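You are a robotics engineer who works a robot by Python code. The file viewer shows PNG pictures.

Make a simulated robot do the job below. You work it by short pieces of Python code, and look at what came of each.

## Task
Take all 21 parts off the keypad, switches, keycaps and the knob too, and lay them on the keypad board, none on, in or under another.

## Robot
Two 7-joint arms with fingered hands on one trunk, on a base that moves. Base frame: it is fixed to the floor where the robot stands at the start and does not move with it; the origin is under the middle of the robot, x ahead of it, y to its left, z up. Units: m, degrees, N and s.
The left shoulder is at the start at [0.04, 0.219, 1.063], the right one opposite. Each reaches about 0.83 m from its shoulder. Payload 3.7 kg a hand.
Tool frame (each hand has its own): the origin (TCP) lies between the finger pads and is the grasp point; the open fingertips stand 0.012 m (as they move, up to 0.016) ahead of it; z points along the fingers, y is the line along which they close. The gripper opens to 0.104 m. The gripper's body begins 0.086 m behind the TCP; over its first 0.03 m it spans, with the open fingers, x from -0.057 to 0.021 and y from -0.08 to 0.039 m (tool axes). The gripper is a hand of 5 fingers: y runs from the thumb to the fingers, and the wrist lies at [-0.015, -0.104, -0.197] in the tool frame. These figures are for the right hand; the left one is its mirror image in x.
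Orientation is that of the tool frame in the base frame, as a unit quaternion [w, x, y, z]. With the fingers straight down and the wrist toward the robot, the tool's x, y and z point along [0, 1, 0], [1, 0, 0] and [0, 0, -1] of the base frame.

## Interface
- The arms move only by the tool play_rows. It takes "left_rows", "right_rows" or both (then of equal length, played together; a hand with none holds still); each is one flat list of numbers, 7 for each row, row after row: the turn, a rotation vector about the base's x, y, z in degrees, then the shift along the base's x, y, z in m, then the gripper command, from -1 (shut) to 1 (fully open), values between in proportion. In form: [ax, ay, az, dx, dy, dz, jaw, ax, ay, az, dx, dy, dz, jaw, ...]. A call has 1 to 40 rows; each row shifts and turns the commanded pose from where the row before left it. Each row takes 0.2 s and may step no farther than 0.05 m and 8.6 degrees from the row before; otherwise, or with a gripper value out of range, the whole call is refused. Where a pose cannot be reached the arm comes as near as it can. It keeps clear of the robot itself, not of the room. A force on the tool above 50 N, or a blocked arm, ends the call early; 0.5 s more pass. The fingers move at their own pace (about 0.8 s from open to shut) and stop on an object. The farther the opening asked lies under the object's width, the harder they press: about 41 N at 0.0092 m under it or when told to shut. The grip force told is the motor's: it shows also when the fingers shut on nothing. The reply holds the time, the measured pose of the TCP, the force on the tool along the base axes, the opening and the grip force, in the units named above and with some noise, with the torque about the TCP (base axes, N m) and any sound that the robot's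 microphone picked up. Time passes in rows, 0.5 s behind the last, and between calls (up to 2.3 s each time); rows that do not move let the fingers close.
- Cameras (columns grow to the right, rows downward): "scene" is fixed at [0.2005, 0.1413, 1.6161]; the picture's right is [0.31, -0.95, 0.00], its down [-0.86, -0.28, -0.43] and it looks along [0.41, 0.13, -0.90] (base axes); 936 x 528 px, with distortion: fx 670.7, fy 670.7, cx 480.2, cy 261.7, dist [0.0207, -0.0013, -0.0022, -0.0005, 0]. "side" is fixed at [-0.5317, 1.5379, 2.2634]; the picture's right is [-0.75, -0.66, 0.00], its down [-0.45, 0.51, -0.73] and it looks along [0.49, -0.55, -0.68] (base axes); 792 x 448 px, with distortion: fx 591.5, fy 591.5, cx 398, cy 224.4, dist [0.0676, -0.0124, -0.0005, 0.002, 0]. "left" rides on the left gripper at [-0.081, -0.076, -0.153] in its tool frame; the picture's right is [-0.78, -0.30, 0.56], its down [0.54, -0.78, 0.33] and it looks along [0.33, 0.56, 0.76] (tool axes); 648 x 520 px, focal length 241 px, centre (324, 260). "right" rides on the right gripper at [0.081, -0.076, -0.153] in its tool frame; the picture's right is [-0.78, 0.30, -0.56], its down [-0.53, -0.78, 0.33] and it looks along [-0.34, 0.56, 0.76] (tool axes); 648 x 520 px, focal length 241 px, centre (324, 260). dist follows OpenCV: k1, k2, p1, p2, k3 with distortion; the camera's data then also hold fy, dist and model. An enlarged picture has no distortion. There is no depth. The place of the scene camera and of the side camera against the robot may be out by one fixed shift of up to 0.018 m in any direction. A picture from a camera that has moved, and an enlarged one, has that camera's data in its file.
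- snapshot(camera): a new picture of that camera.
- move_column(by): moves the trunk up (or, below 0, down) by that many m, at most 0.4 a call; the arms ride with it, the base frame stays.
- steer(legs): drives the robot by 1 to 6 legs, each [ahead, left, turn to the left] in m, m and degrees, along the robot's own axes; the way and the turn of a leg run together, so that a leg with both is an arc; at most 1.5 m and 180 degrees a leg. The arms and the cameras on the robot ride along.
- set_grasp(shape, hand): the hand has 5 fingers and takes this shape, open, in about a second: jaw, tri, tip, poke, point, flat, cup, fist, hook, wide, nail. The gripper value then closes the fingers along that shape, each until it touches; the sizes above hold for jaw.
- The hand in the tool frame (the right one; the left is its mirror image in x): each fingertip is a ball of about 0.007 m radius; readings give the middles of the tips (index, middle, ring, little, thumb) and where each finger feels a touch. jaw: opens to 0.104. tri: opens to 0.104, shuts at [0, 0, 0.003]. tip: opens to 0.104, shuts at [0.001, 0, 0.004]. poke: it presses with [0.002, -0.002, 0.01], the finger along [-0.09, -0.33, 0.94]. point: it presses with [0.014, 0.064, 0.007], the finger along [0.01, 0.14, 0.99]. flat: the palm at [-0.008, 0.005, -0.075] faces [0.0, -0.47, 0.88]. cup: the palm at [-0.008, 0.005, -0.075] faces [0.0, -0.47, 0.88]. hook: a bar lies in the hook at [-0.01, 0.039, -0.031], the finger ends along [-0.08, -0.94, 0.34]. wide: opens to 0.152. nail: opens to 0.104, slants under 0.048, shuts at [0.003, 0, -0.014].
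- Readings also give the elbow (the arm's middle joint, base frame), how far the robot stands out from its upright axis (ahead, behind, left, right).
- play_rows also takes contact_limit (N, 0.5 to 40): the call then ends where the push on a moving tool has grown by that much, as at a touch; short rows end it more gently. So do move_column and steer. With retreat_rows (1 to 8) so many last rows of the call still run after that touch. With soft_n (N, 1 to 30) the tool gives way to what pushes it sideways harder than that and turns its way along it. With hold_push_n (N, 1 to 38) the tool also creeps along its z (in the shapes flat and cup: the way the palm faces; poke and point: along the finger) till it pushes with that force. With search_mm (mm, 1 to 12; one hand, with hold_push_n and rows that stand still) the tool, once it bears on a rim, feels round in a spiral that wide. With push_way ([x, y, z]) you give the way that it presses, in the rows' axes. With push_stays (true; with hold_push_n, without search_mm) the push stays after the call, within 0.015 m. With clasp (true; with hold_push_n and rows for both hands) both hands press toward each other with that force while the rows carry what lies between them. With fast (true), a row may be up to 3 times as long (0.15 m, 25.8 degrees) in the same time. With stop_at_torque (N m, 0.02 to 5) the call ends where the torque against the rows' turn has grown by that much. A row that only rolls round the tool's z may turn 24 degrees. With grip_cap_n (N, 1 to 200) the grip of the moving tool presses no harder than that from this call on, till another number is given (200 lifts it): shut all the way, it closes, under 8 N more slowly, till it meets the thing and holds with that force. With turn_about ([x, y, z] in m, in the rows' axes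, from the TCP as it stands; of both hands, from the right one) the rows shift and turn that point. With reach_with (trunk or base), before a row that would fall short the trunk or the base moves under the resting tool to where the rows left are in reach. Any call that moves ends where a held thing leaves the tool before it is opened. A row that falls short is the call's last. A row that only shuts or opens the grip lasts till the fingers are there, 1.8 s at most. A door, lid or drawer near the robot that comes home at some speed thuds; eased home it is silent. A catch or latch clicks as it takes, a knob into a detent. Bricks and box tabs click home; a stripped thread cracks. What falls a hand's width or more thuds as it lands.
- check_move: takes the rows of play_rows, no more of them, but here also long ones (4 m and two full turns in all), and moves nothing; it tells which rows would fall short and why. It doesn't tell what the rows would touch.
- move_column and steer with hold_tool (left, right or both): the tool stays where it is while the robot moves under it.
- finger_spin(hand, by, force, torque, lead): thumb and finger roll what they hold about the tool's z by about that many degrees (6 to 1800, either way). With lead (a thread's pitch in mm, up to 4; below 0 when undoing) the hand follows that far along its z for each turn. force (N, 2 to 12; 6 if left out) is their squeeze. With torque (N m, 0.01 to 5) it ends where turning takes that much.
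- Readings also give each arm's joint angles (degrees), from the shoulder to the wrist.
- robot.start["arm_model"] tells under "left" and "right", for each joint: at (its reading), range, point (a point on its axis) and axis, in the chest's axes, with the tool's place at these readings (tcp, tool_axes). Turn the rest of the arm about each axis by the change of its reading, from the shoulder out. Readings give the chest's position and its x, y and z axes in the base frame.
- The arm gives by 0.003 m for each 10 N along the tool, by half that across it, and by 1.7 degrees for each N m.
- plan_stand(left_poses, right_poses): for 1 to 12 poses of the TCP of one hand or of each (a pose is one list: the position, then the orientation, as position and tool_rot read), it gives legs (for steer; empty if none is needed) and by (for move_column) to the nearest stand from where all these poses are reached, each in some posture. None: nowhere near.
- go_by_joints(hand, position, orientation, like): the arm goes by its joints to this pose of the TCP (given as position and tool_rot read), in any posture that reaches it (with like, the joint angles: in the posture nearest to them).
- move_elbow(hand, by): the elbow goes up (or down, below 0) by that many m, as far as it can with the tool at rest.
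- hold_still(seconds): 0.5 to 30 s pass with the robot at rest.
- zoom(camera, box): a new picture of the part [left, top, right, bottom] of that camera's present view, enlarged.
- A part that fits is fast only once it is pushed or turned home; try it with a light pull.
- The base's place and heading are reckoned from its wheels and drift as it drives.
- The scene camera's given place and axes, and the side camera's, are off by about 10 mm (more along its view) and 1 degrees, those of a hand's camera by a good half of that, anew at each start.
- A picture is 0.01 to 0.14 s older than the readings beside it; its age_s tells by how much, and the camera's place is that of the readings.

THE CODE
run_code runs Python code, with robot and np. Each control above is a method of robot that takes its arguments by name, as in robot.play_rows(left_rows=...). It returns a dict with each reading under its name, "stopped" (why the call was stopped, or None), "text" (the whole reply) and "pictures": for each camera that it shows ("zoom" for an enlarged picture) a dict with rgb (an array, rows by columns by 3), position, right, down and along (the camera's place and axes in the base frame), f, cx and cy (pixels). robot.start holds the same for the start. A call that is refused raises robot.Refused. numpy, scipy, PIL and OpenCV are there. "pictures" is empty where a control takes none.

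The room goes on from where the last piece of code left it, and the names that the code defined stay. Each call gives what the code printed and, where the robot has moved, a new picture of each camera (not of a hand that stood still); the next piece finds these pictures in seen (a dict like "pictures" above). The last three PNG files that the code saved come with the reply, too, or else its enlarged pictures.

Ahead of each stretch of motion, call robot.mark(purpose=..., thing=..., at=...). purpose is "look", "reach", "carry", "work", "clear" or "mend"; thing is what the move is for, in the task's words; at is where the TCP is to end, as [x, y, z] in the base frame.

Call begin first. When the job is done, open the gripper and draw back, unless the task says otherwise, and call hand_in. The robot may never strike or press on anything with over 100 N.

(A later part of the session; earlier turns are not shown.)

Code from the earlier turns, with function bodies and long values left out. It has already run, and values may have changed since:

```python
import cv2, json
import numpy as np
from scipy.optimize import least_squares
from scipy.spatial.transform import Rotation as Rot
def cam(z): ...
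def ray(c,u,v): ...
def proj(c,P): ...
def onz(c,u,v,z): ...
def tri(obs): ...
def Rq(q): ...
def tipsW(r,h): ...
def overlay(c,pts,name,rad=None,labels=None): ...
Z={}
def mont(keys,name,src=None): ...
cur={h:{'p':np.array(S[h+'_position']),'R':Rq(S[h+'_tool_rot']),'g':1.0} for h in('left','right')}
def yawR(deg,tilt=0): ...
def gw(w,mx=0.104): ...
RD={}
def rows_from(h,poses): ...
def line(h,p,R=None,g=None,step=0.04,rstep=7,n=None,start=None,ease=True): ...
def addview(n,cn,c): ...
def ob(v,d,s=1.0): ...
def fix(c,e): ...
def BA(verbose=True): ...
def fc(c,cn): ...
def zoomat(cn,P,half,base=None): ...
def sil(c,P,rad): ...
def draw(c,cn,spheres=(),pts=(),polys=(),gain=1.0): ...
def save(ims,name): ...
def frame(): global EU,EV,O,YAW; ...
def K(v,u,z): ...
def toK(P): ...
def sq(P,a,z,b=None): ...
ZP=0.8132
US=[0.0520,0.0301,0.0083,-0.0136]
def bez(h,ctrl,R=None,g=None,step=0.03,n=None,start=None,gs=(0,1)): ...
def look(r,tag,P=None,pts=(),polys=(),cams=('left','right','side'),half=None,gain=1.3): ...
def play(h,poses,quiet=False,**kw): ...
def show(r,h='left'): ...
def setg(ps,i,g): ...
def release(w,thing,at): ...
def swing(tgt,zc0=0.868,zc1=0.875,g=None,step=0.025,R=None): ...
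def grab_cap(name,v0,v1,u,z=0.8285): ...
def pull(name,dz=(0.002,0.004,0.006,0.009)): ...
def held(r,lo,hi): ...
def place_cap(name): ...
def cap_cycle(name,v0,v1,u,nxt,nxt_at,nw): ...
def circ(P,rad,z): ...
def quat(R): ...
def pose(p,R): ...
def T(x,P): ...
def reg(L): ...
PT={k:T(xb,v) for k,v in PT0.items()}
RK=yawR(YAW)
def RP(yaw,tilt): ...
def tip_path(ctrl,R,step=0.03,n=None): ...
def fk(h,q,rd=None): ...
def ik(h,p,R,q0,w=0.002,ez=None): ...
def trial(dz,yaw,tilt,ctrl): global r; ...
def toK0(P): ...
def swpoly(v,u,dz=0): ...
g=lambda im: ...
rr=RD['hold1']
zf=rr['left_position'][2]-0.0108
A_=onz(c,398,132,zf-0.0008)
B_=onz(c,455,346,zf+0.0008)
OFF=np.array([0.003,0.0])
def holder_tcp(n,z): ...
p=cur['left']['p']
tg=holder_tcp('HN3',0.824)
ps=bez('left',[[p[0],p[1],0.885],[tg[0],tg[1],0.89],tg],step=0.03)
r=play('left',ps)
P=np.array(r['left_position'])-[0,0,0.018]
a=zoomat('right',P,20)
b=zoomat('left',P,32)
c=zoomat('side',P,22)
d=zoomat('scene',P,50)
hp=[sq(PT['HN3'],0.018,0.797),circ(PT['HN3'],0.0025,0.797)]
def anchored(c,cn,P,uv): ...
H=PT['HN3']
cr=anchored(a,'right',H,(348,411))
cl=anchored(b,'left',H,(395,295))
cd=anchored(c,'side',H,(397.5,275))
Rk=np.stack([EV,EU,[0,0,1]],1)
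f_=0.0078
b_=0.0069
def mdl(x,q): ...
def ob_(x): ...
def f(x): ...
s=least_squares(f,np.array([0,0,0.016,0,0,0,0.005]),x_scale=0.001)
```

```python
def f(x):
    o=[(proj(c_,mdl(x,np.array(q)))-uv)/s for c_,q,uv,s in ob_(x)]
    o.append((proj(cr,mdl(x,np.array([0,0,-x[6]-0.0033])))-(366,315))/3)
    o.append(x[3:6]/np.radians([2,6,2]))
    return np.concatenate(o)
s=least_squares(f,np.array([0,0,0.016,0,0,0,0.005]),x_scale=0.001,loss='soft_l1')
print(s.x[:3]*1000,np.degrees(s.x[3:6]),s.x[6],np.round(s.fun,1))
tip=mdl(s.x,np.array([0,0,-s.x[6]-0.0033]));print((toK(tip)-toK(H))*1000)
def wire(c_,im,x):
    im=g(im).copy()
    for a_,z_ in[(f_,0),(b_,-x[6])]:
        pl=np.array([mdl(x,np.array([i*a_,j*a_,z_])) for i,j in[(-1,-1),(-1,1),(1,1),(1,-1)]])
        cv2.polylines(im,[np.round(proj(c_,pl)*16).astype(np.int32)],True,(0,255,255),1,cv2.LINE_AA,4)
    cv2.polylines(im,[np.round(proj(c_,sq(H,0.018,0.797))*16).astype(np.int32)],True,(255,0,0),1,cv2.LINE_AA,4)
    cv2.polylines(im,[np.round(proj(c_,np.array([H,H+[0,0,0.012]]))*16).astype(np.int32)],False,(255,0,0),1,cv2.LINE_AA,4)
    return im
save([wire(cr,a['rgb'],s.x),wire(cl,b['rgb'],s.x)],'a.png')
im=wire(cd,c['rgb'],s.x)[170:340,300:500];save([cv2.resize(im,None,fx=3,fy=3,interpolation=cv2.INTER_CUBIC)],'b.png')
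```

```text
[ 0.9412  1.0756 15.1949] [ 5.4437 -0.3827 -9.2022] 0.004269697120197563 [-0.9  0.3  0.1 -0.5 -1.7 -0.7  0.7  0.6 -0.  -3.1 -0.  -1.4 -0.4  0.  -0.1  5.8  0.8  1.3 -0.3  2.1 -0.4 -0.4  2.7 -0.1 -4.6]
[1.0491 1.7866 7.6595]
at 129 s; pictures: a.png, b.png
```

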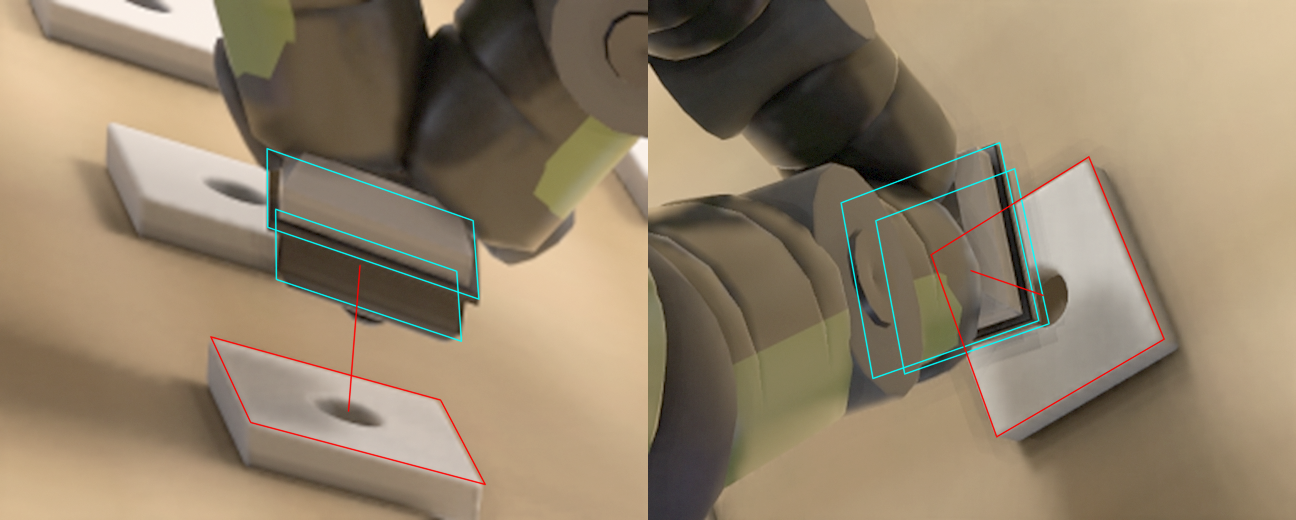

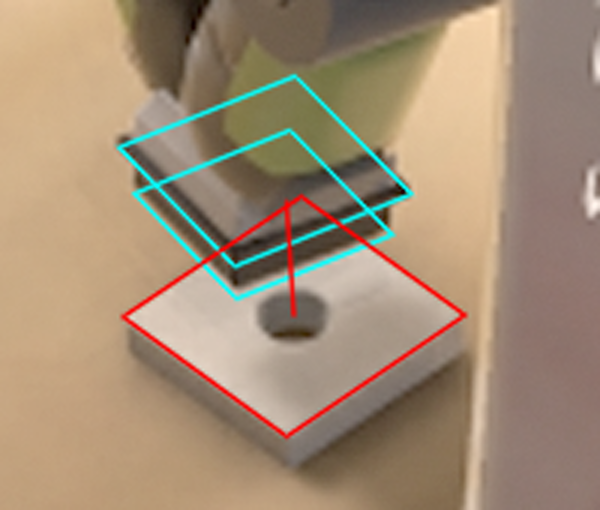

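```python
tipW=H+Rk@np.array([0.00095,0.0026,0.008])
pm=np.array(r['left_position'])
dR=Rot.from_rotvec(Rk@np.radians([-11,0,8]))
print('post from tcp',(toK(tipW)-toK(pm))*1000)
def about(dR,tip_to,frac=1.0):
    d=Rot.from_rotvec(dR.as_rotvec()*frac)
    newp=tip_to-d.apply(tipW-pm)
    return (cur['left']['p']+(newp-pm),d*cur['left']['R'],-1)
ps=[about(dR,H+Rk@np.array([0.0005,0.0013,0.006]),0.5),about(dR,H+[0,0,0.003])]
ps+=[(ps[-1][0]-[0,0,d],ps[-1][1],-1) for d in(0.003,0.006,0.0085)]
z_first=ps[1][0][2]-0.003
print('tcp z at first touch of post on top',z_first,'seated',z_first-0.0033)
r=play('left',ps,contact_limit=2.5)
P=H+[0,0,0.005]
a=zoomat('right',P,20);b=zoomat('left',P,32);c=zoomat('side',P,22)
save([g(a['rgb']),g(b['rgb'])],'a.png');save([g(c['rgb'])],'b.png')
```

```text
post from tcp [  3.237    2.0155 -19.3459]
tcp z at first touch of post on top 0.8160716452247163 seated 0.8127716452247163
t 130.5 K [-59.  210.3 815.1] cmd [-59.  209.8 815.1] rv [-10.9   0.7   7.9] F [-0.2, -0.5, 1.7] M [0.02, -0.01, -0.02] w 0.0 ff 22.0 {'left_touch': [[0.0042, 0.0099, 0.0109], None, None, None, [0.006, -0.0044, 0.0101]]} STOP stopped in row 5 (left hand): the force on the tool changed by as much as was asked; the commanded pose now lies on the row's line, as far along as the tool got
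at 130 s; pictures: scene, left, side, a.png, b.png
```

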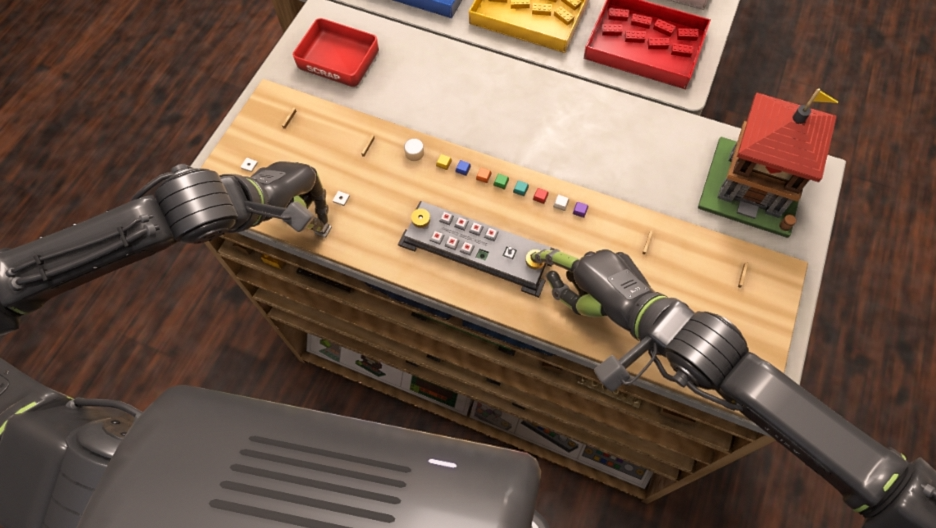

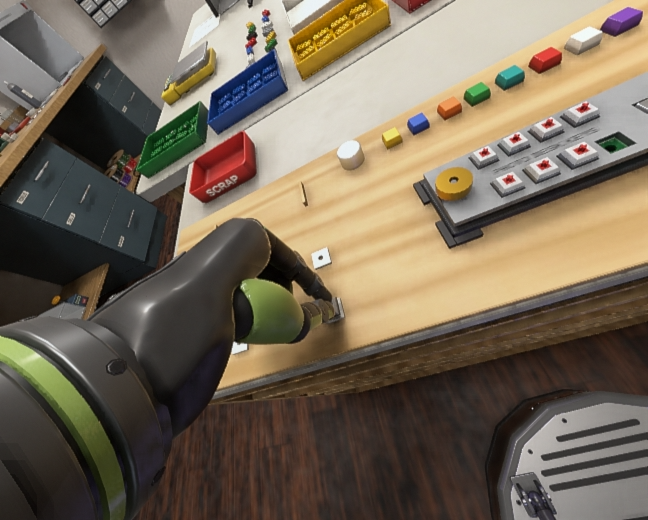

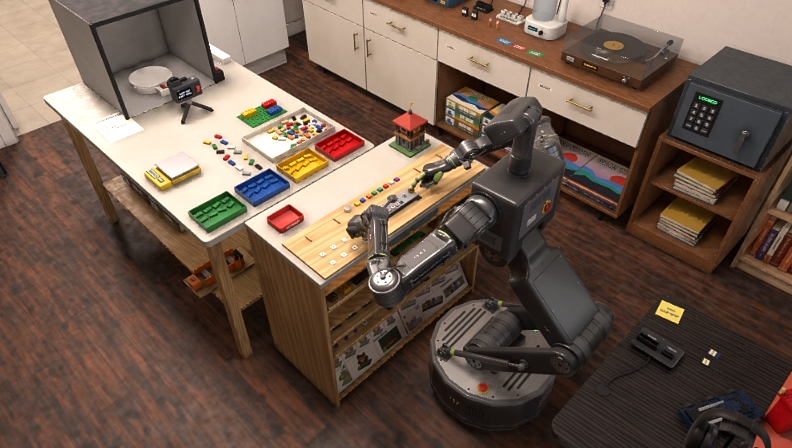

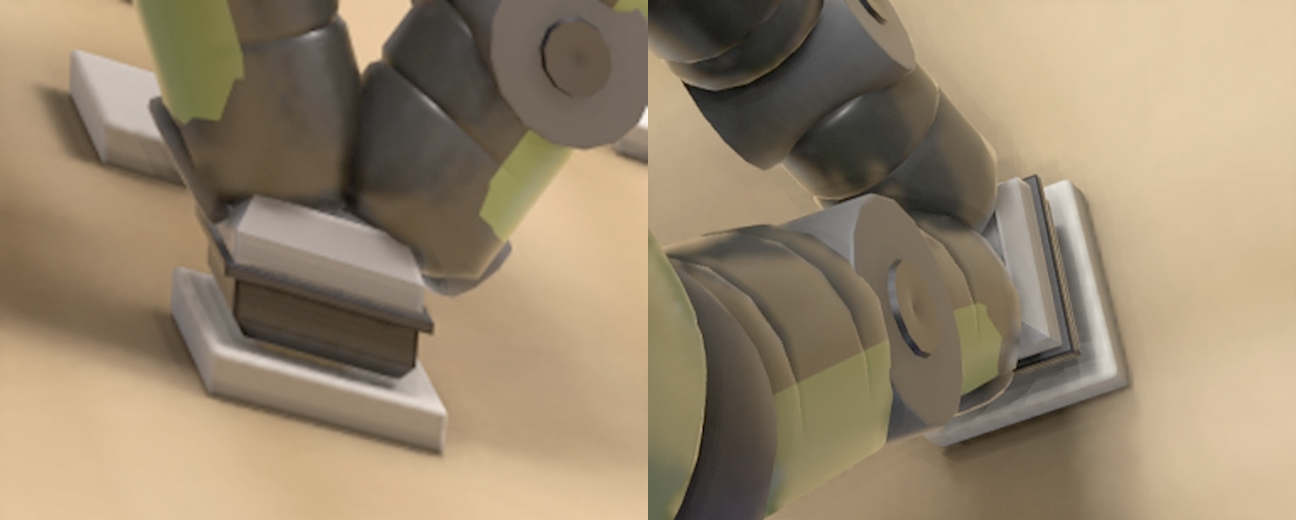

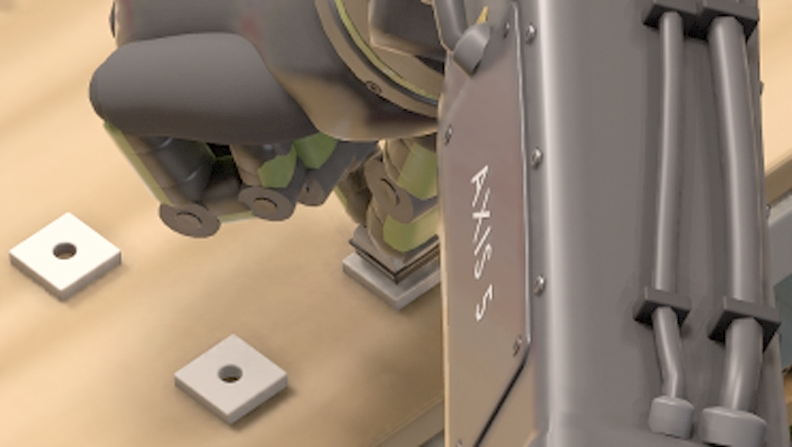

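```python
RS=cur['left']['R']
r=release(0.019,'switch',None);show(r)
DV,DU=-0.0028,0.0008
def sw_tcp(v,u,z): return K(v+DV,u+DU,z)
robot.mark(purpose='reach',thing='switch',at=list(sw_tcp(0.016,US[3],0.8245)))
ps=swing(sw_tcp(0.016,US[3],0.838),zc0=0.89,zc1=0.885,step=0.03)
r=play('left',ps);show(r,'right')
P=H+[0,0,0.005]
d=zoomat('scene',P,40);c=zoomat('right',P,20)
look(r,'21',cams=('left','right'),polys=swpoly(0.016,US[3]),pts=[PT['nutR']])
save([d['rgb'],g(c['rgb'])],'b.png')
```

```text
t 131.6 K [-57.6 208.8 812.9] cmd [-59.  209.8 815.1] rv [-10.9   0.7   7.9] F [-0.1, 0.1, -1.0] M [0.02, 0.01, 0.02] w 0.0189 ff 0.0 {} 
t 134.6 K [ 14.4 -13.3 837.7] cmd [ 13.2 -12.8 838. ] rv [-10.8   0.6   7.9] F [0.6, 0.7, -0.1] M [0.01, 0.0, -0.01] w 0.0189 ff 0.1 {} 
t 134.6 K [ -27.8 -133.9  803.9] cmd [ -28.8 -136.7  801.3] rv [ 21.2 -13.6  49.3] F [0.9, -2.0, 15.6] M [0.87, -0.55, -0.14] w 0.0958 ff 0.1 {'right_touch': [[0.0113, 0.0686, 0.0052], None, None, None, None]}
at 135 s; pictures: scene, left, side, a.png, b.png
```

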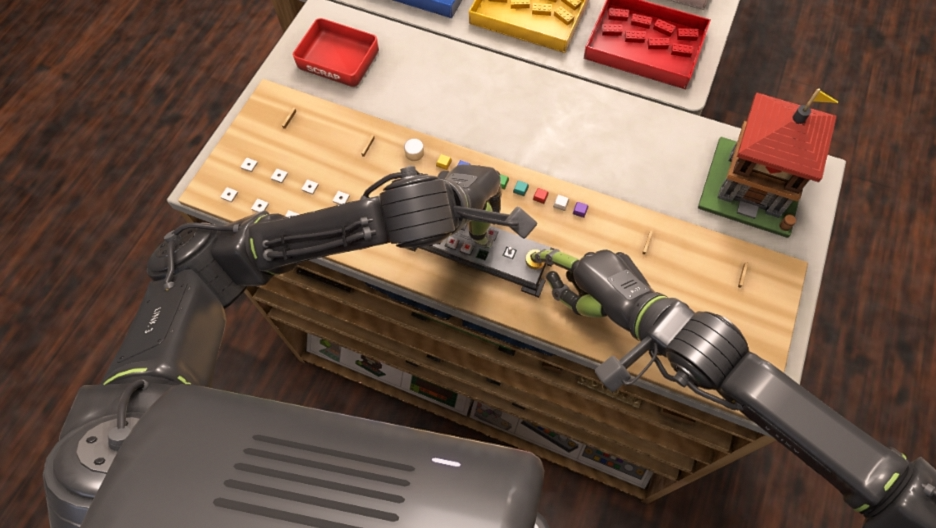

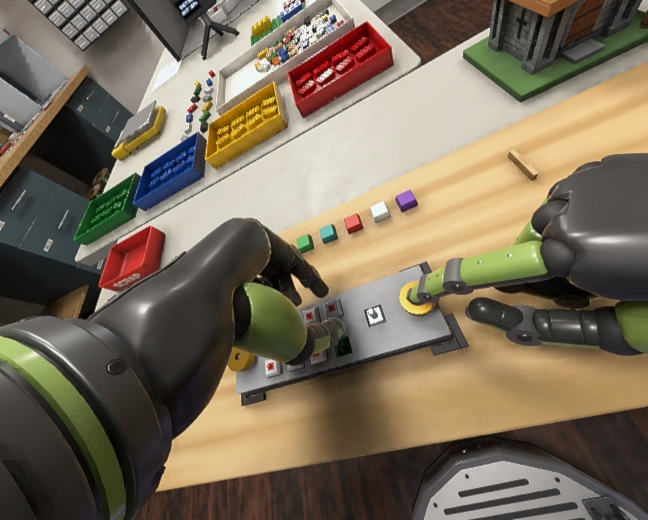

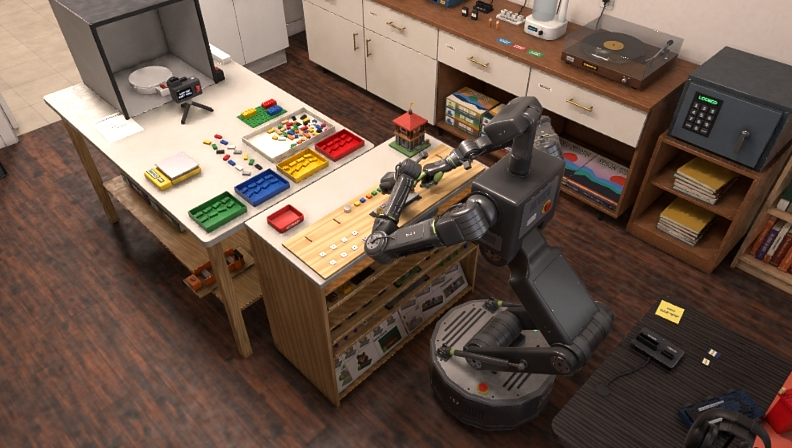

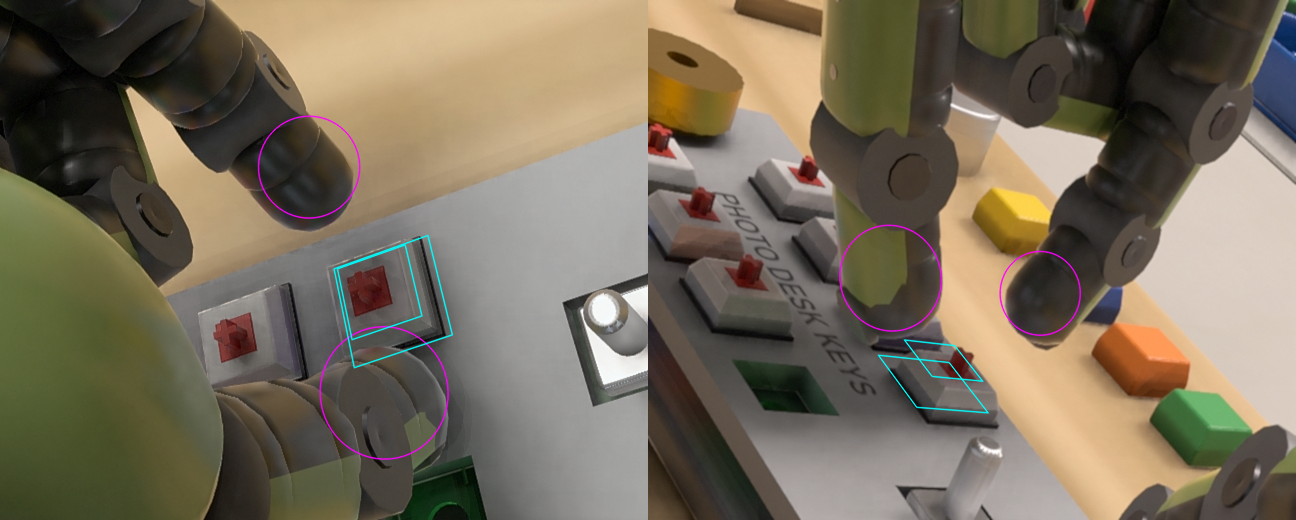

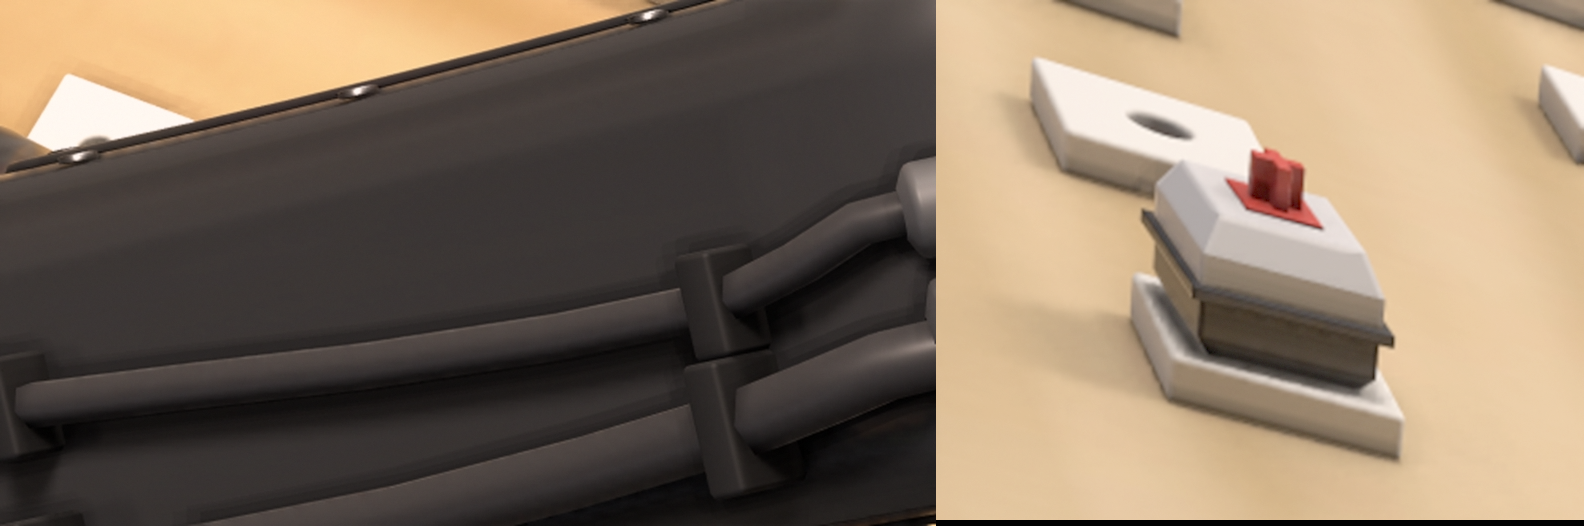

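```python
def grab_sw(v,u,zt=0.8228):
    r=play('left',line('left',sw_tcp(v,u,zt),n=4),contact_limit=4)
    p=cur['left']['p'].copy()
    if r['stopped']: p[2]=max(zt,p[2]-0.001)
    assert r['left_position'][2]<0.8262
    r=play('left',[(p,RS,gw(0.012)),(p,RS,-1),(p,RS,-1),(p,RS,-1)],grip_cap_n=22)
    return r
def pull_sw():
    p=cur['left']['p']
    robot.mark(purpose='work',thing='switch',at=list(p+[0,0,0.015]))
    r=play('left',[(p+[0,0,d],RS,-1) for d in(0.002,0.004,0.007,0.011,0.015)],contact_limit=16)
    return r
r=grab_sw(0.016,US[3]);show(r,'right')
r=pull_sw();show(r,'right')
P=np.array(r['left_position'])-[0,0,0.01]
a=zoomat('right',P,27);b=zoomat('left',P,32)
save([g(a['rgb']),g(b['rgb'])],'a.png')
```

```text
t 136.3 K [ 12.6 -11.9 824.9] cmd [ 13.2 -12.8 824.9] rv [-10.8   0.6   7.9] F [1.4, 0.4, 0.9] M [-0.01, 0.0, -0.02] w 0.0181 ff 0.0 {'left_touch': [[0.0053, 0.018, 0.0104], None, None, None, [0.0056, -0.0192, 0.0119]]} STOP stopped in row 4 (left hand): the force on the tool changed by as much as was asked; the commanded pose now lies on the row's line, as far along as the tool got
t 137.3 K [ 13.3 -13.7 823.8] cmd [ 13.3 -13.7 823.8] rv [-10.6   0.6   7.9] F [2.3, 1.2, 0.7] M [0.02, 0.0, -0.01] w 0.0137 ff 9.1 {'left_touch': [[0.0035, 0.0102, 0.0102], None, None, None, [0.0002, -0.004, 0.0042]]} STOP stopped in row 2 (left hand): the held thing left the tool; the commanded pose is now the measured one
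t 137.3 K [ -29.5 -135.7  802.5] cmd [ -28.8 -136.7  801.3] rv [ 21.2 -13.3  49.3] F [-3.2, -6.0, 12.8] M [0.78, -0.46, -0.07] w 0.0959 ff 0.1 {'right_touch': [[0.0151, 0.0619, 0.0024], None, None, None, None]} STOP stopped in row 2 (left hand): the held thing left the tool; the commanded pose is now the measured one
t 138.8 K [ 12.5 -14.  832.3] cmd [ 12.5 -14.  832.3] rv [-11.3   0.6   7.8] F [-0.2, -0.5, 0.7] M [-0.02, 0.0, 0.0] w 0.0 ff 3.0 {} STOP stopped in row 5 (left hand): the held thing left the tool; the commanded pose is now the measured one
t 138.8 K [ -30.3 -136.2  801.1] cmd [ -28.8 -136.7  801.3] rv [ 21.1 -13.2  49.6] F [-4.8, -7.2, 12.3] M [0.79, -0.56, -0.01] w 0.0959 ff 0.2 {'right_touch': [[0.0141, 0.0636, 0.0021], None, None, None, None]} STOP stopped in row 5 (left hand): the held thing left the tool; the commanded pose is now the measured one
at 139 s; pictures: scene, left, side, a.png
```

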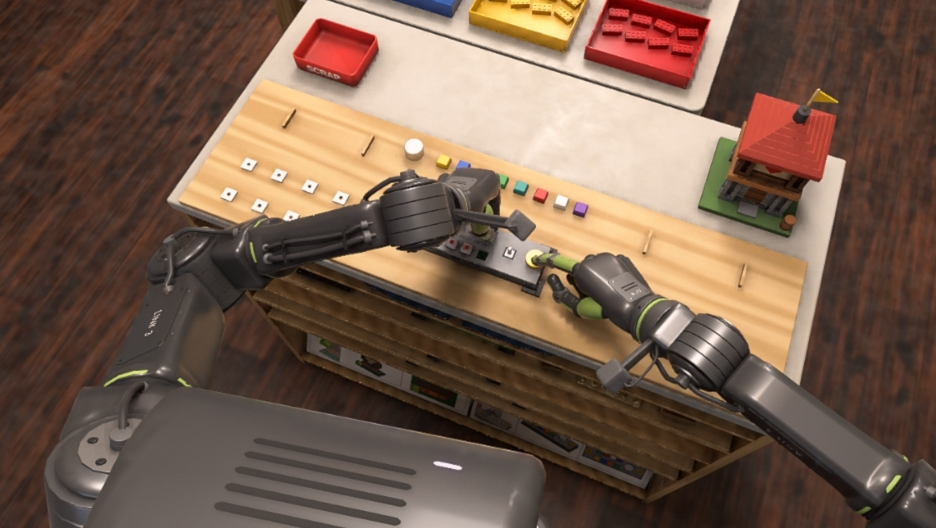

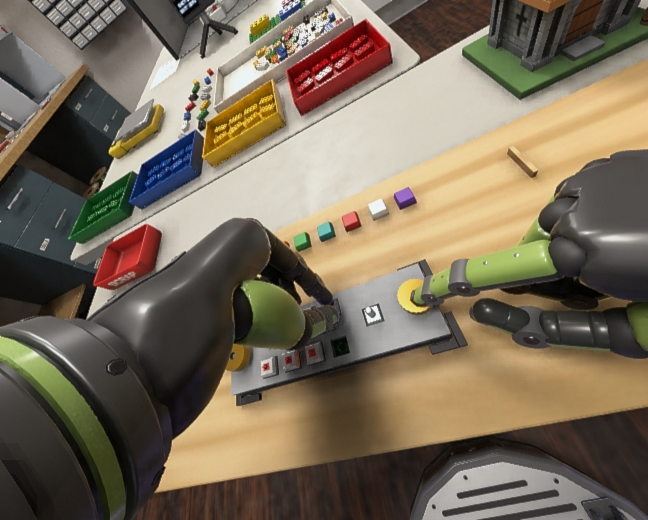

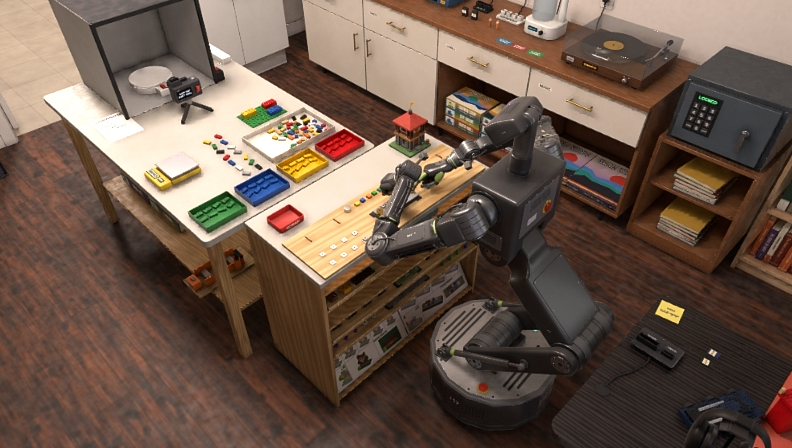

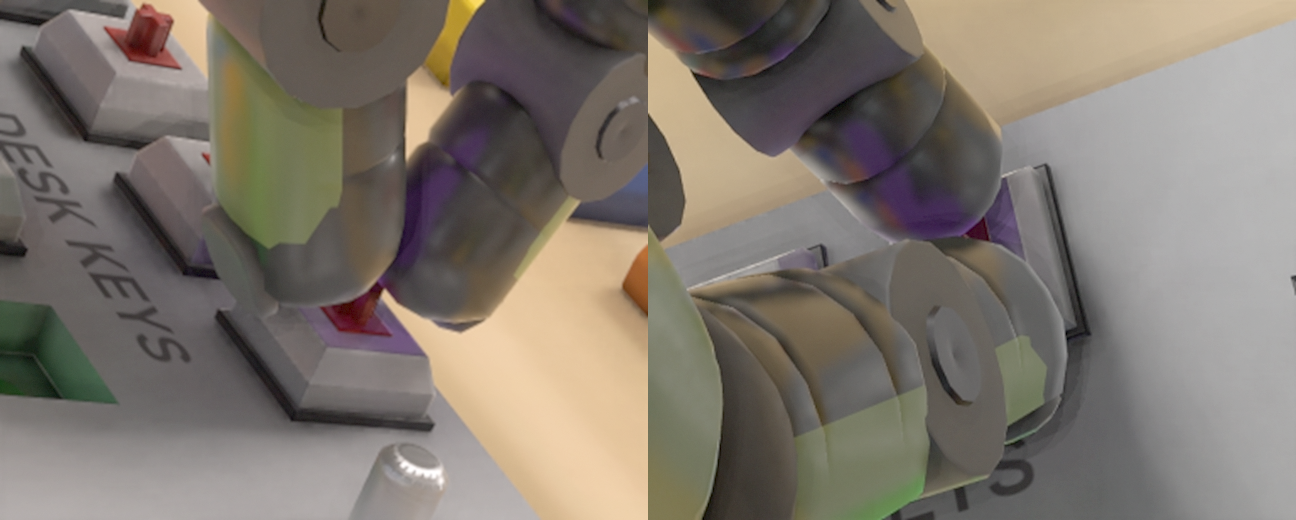

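```python
robot.mark(purpose='mend',thing='switch',at=list(K(0.016,US[3],0.842)))
r=play('left',line('left',K(0.016,US[3]-0.002,0.843),RK,-1,n=3))
r=robot.set_grasp(shape='nail',hand='left');cur['left']['g']=1.0
print(r['left_fingertips'])
r=play('left',[(cur['left']['p'],RK,gw(0.022))])
print(r['left_fingertips']);show(r,'right')
look(r,'22',cams=('left','right'),polys=swpoly(0.016,US[3]),P=np.array(r['left_position']))
```

```text
t 140.1 K [ 15.1 -13.6 844.9] cmd [ 16.  -15.6 843. ] rv [ 0.2 -0.   0. ] F [0.5, 0.2, -0.4] M [-0.02, 0.02, 0.01] w 0.0 ff 15.4 {} 
[[0.0005, 0.0522, 0.004], [0.0091, -0.0052, -0.0486], [0.0246, -0.0077, -0.0567], [0.0376, -0.0072, -0.0636], [0.0012, -0.0556, 0.0024]]
t 143.8 K [ 15.  -13.9 845. ] cmd [ 16.  -15.6 843. ] rv [ 0.1 -0.1  0. ] F [0.4, 0.0, 0.4] M [-0.03, 0.0, 0.02] w 0.0223 ff 0.1 {} 
[[-0.0017, 0.0189, -0.0143], [0.0094, -0.004, -0.0475], [0.0251, -0.0066, -0.0551], [0.036, -0.0077, -0.0623], [-0.0017, -0.0192, -0.015]]
t 143.8 K [ -31.7 -137.3  800.7] cmd [ -28.8 -136.7  801.3] rv [ 21.2 -13.3  49.4] F [-5.1, -9.1, 13.3] M [0.86, -0.58, -0.01] w 0.0962 ff 0.0 {'right_touch': [[0.0139, 0.0651, 0.0021], None, None, None, None]}
at 144 s; pictures: scene, left, side, a.png
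```

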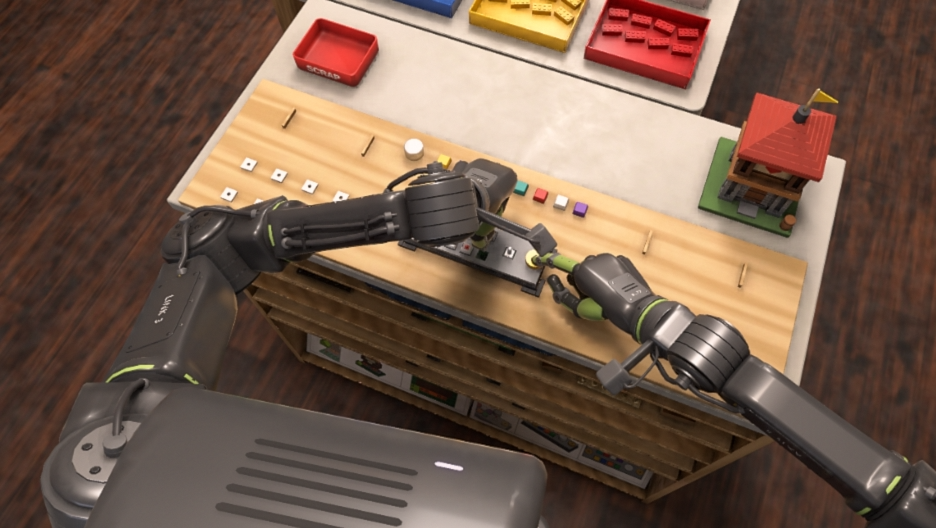

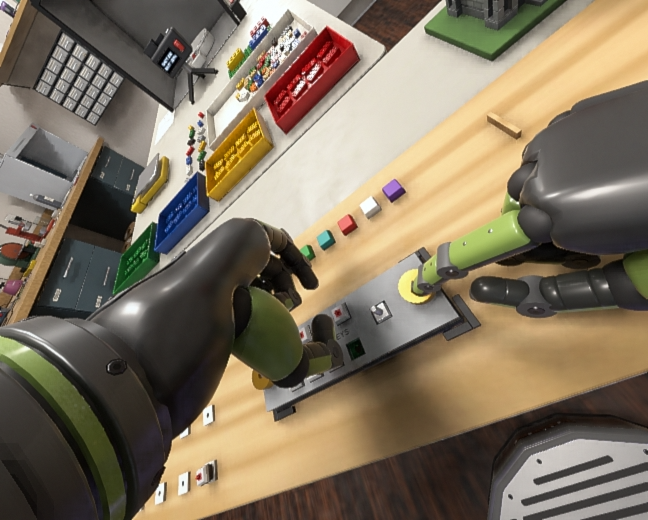

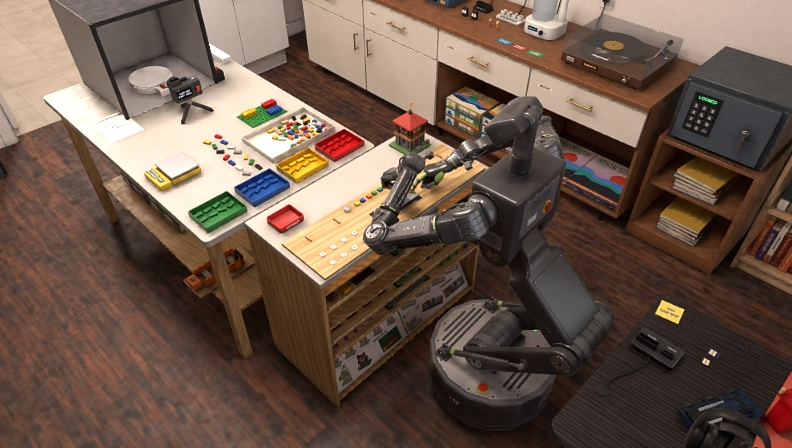

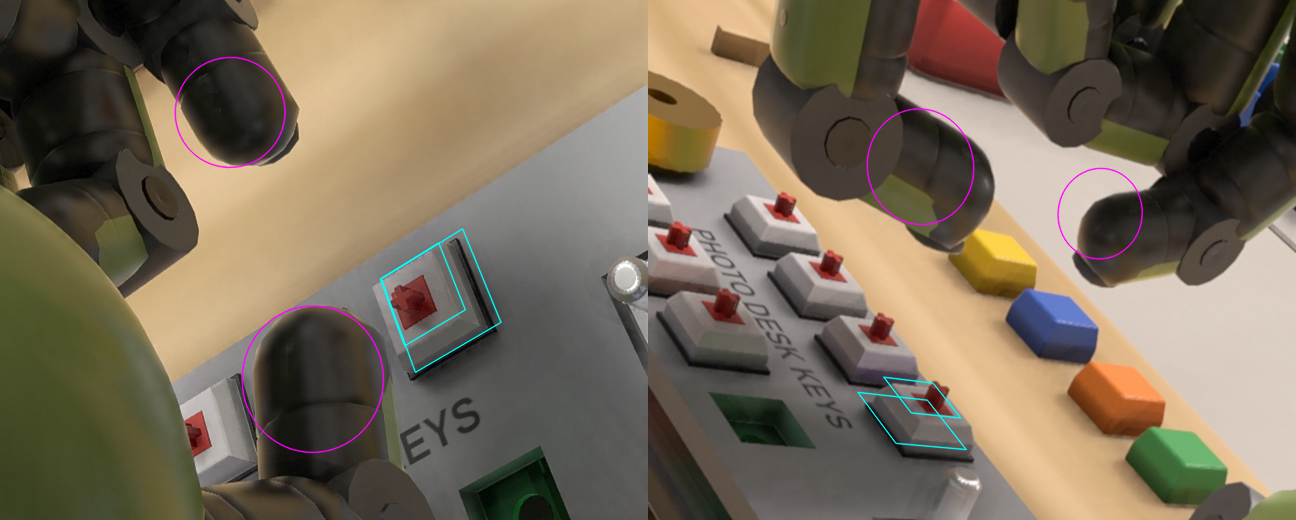

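```python
RS=RK
DV,DU=0.0003,0.0025
robot.mark(purpose='reach',thing='switch',at=list(sw_tcp(0.016,US[3],0.807)))
ps=line('left',sw_tcp(0.016,US[3],0.815),n=3)
ps=setg(ps,0,gw(0.0185))
r=play('left',ps)
r=play('left',line('left',sw_tcp(0.016,US[3],0.803),n=4),contact_limit=3)
print(r['left_fingertips'],r['left_elbow'])
P=K(0.016,US[3],0.818)
a=zoomat('right',P,40);b=zoomat('left',P,40)
save([g(a['rgb']),g(b['rgb'])],'a.png')
```

```text
t 144.9 K [ 16.7  -8.9 814.8] cmd [ 16.3 -11.1 815. ] rv [ 0.2 -0.   0. ] F [0.1, -0.2, -0.4] M [-0.01, -0.01, 0.02] w 0.0189 ff 0.0 {} 
t 146.7 K [ 16.1 -10.5 804.7] cmd [ 16.3 -11.1 804.7] rv [ 0.2 -0.2  0. ] F [0.4, 0.4, 2.2] M [0.03, 0.06, 0.0] w 0.0196 ff 0.0 {'left_touch': [[0.0019, 0.013, -0.0066], None, None, None, [-0.0001, -0.016, -0.0062]]} STOP stopped in row 4 (left hand): the force on the tool changed by as much as was asked; the commanded pose now lies on the row's line, as far along as the tool got
[[-0.0031, 0.0178, -0.0132], [0.0094, -0.004, -0.0475], [0.0251, -0.0066, -0.0551], [0.036, -0.0077, -0.0623], [-0.0029, -0.0187, -0.0156]] [0.4164, 0.5652, 0.9059]
at 147 s; pictures: scene, right, left, side, a.png
```

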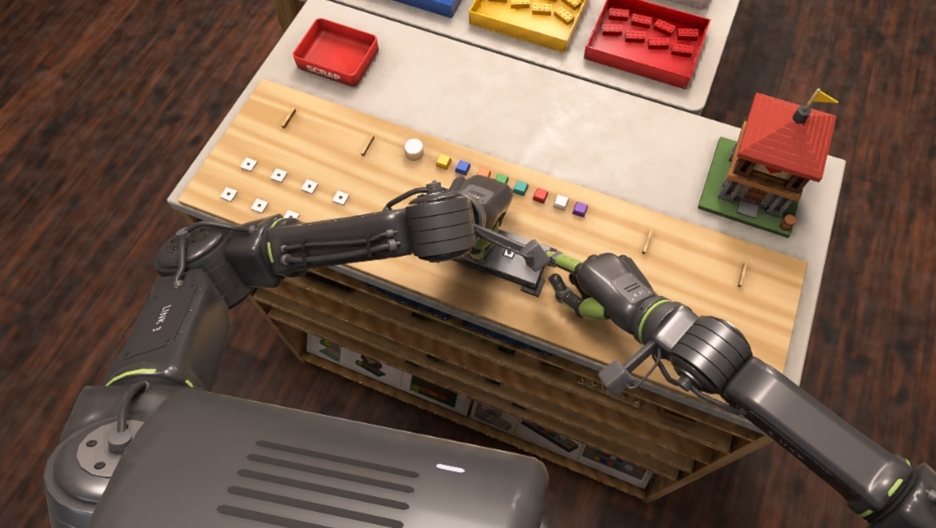

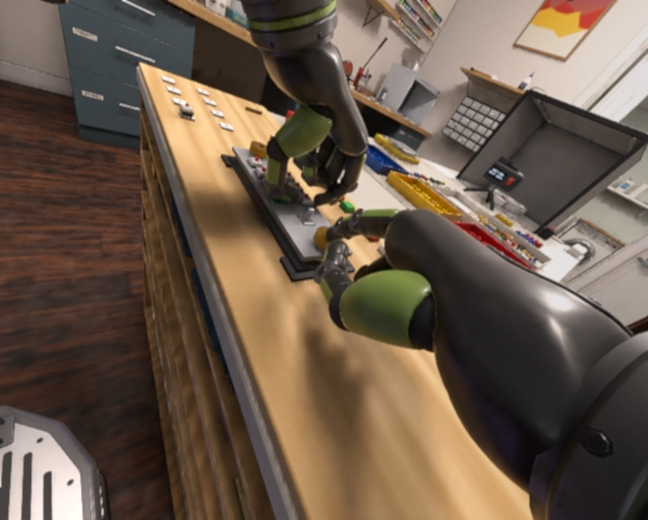

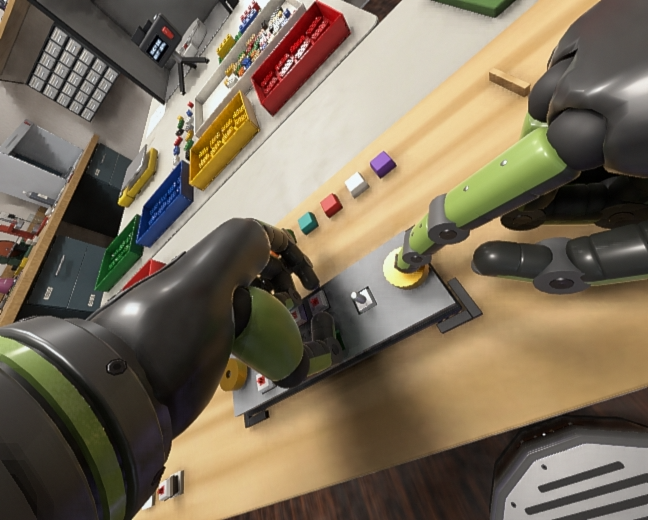

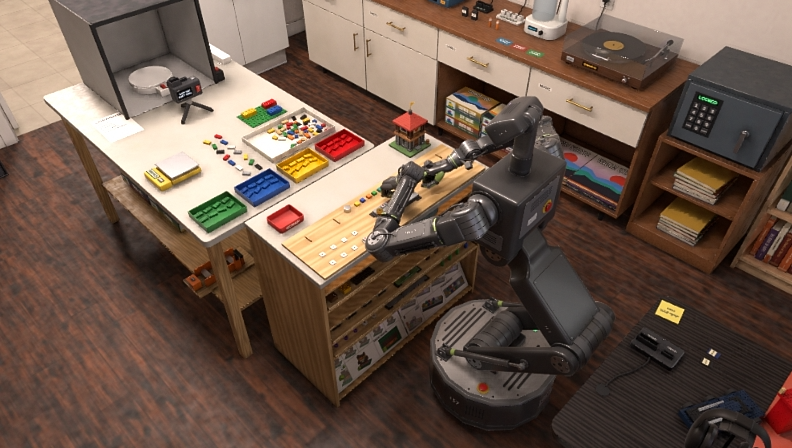

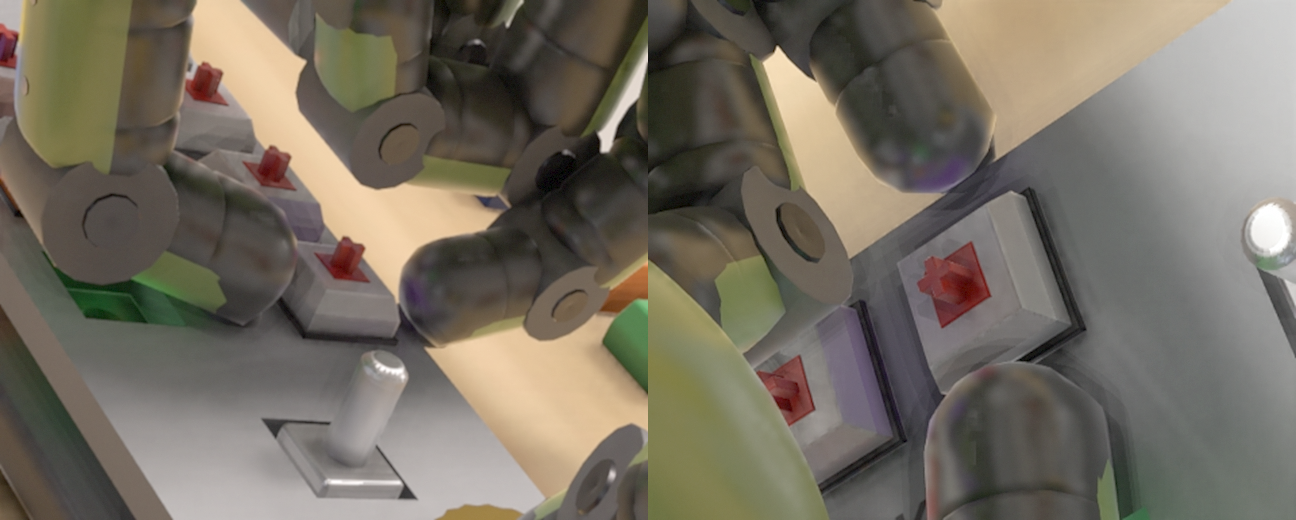

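```python
p=cur['left']['p']
r=play('left',[(p,RS,-1)]*3,grip_cap_n=18,hold_push_n=2.5)
print(r['left_fingertips'][0],r['left_fingertips'][4]);show(r,'right')
a=zoomat('right',P,40);b=zoomat('left',P,40)
save([g(a['rgb']),g(b['rgb'])],'a.png')
```

```text
t 148.3 K [ 18.3  -9.7 805.3] cmd [ 18.3  -9.7 805.3] rv [ 0.1 -0.1  0.1] F [2.2, 1.0, 2.1] M [0.03, -0.04, -0.07] w 0.0135 ff 17.9 {'left_touch': [[0.0009, 0.0099, -0.007], None, None, None, [-0.0017, -0.0055, -0.0132]], 'heard': 'pop'} STOP stopped in row 3 (left hand): the held thing left the tool; the commanded pose is now the measured one
[-0.0032, 0.0162, -0.0126] [-0.0031, -0.0098, -0.0172]
t 148.3 K [ -29.7 -134.3  797.9] cmd [ -28.8 -136.7  801.3] rv [ 21.  -13.3  49.3] F [-2.4, -4.9, 11.4] M [0.72, -0.53, -0.08] w 0.0001 ff 0.0 {'right_touch': [[0.0122, 0.0755, 0.0007], None, None, None, None], 'heard': 'pop'} STOP stopped in row 3 (left hand): the held thing left the tool; the commanded pose is now the measured one
at 149 s; pictures: scene, right, left, side, a.png
```

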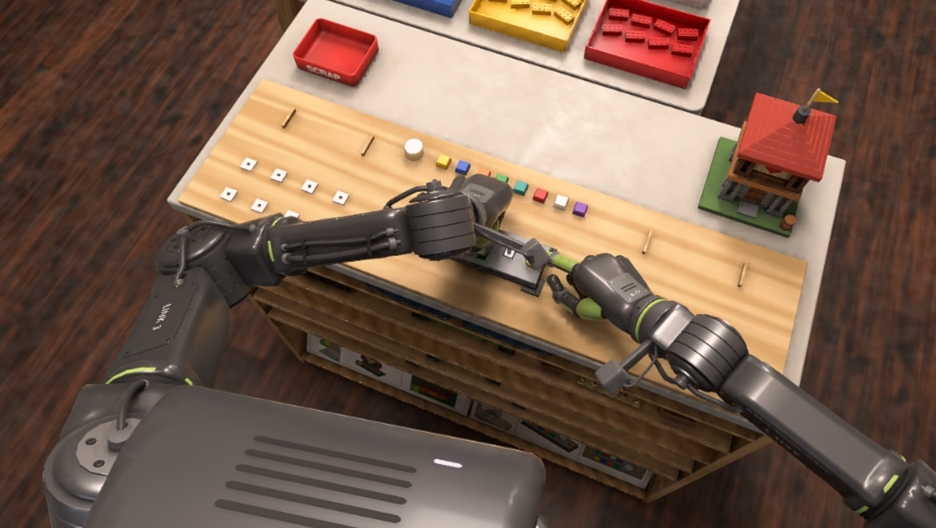

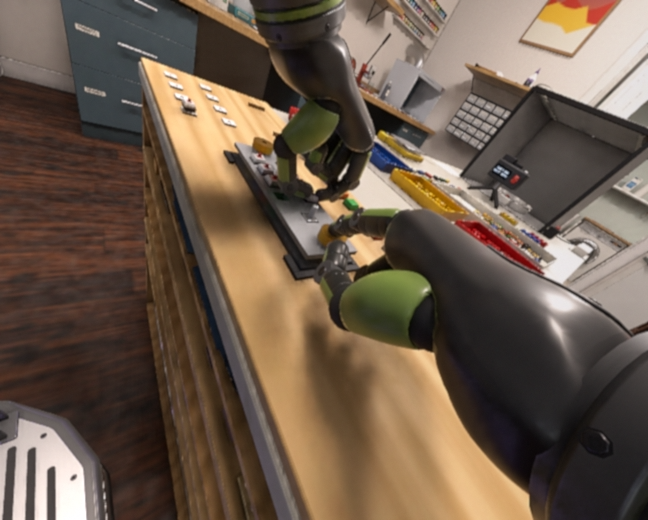

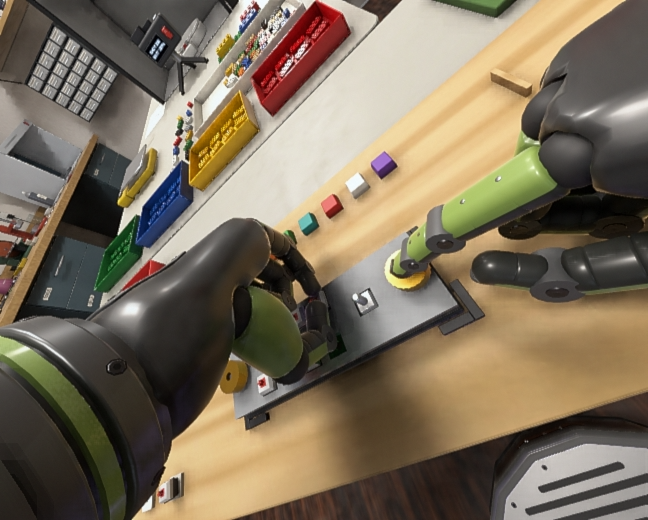

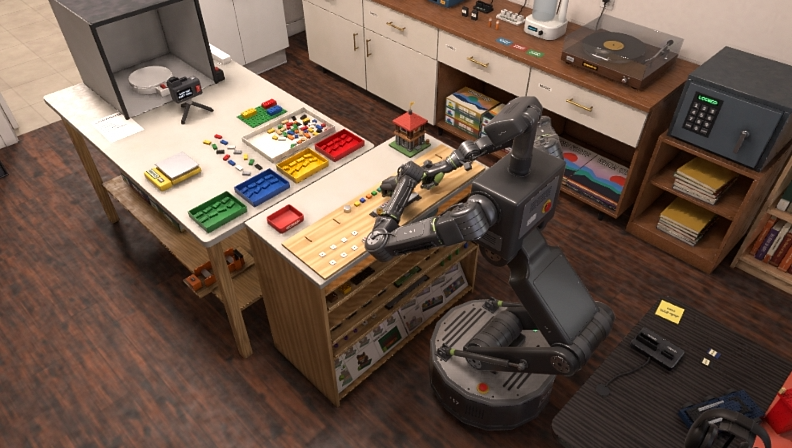

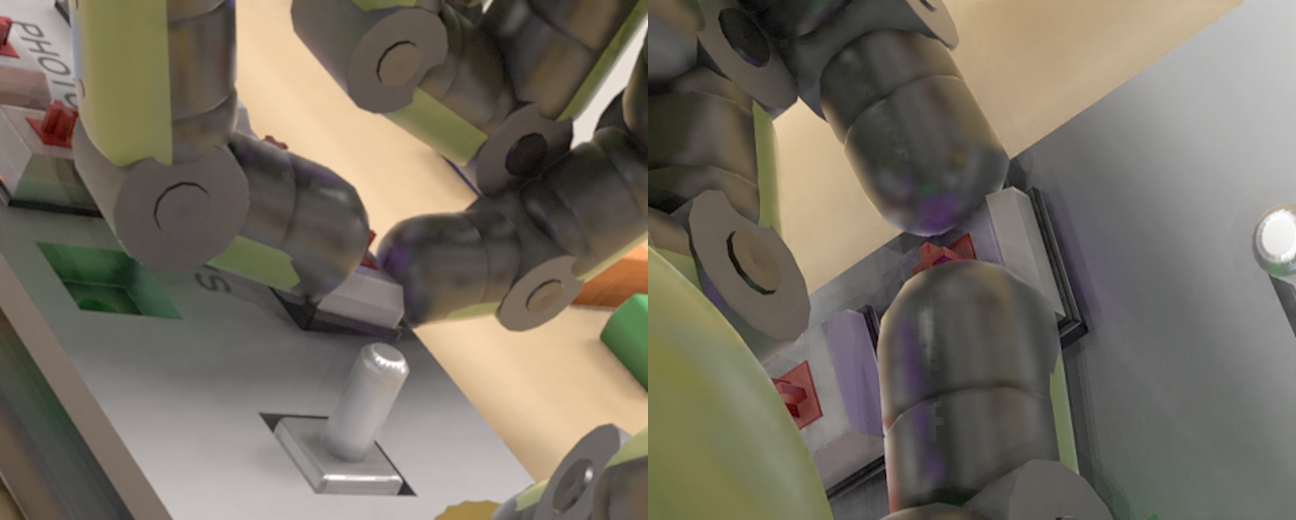

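```python
p=cur['left']['p']
robot.mark(purpose='work',thing='switch',at=list(p+[0,0,0.015]))
r=play('left',[(p+[0,0,0.001],RS,-1),(p+[0,0,0.0025]-EV*0.0005,RS,-1),(p+[0,0,0.003]-EV*0.001,RS,-1)],grip_cap_n=9)
print(r['left_fingertips'][0],r['left_fingertips'][4]);show(r,'right')
a=zoomat('right',P,30);b=zoomat('left',P,40)
save([g(a['rgb']),g(b['rgb'])],'a.png')
```

```text
t 149.7 K [ 17.7  -9.  807. ] cmd [ 17.3  -9.7 808.3] rv [-0.  -0.2 -0.1] F [4.3, -1.0, -0.2] M [0.02, 0.01, 0.02] w 0.0089 ff 9.2 {'left_touch': [[-0.0009, 0.0058, -0.0089], None, None, None, [-0.005, -0.005, -0.0127]]} 
[-0.0024, 0.0106, -0.0146] [-0.0025, -0.0089, -0.0171]
t 149.7 K [ -29.1 -135.7  798.6] cmd [ -28.8 -136.7  801.3] rv [ 21.3 -13.7  49.4] F [-0.2, -2.5, 15.8] M [0.94, -0.64, -0.07] w 0.0001 ff 0.0 {'right_touch': [[0.0128, 0.0731, 0.0015], None, None, None, None]}
at 150 s; pictures: scene, side, a.png
```

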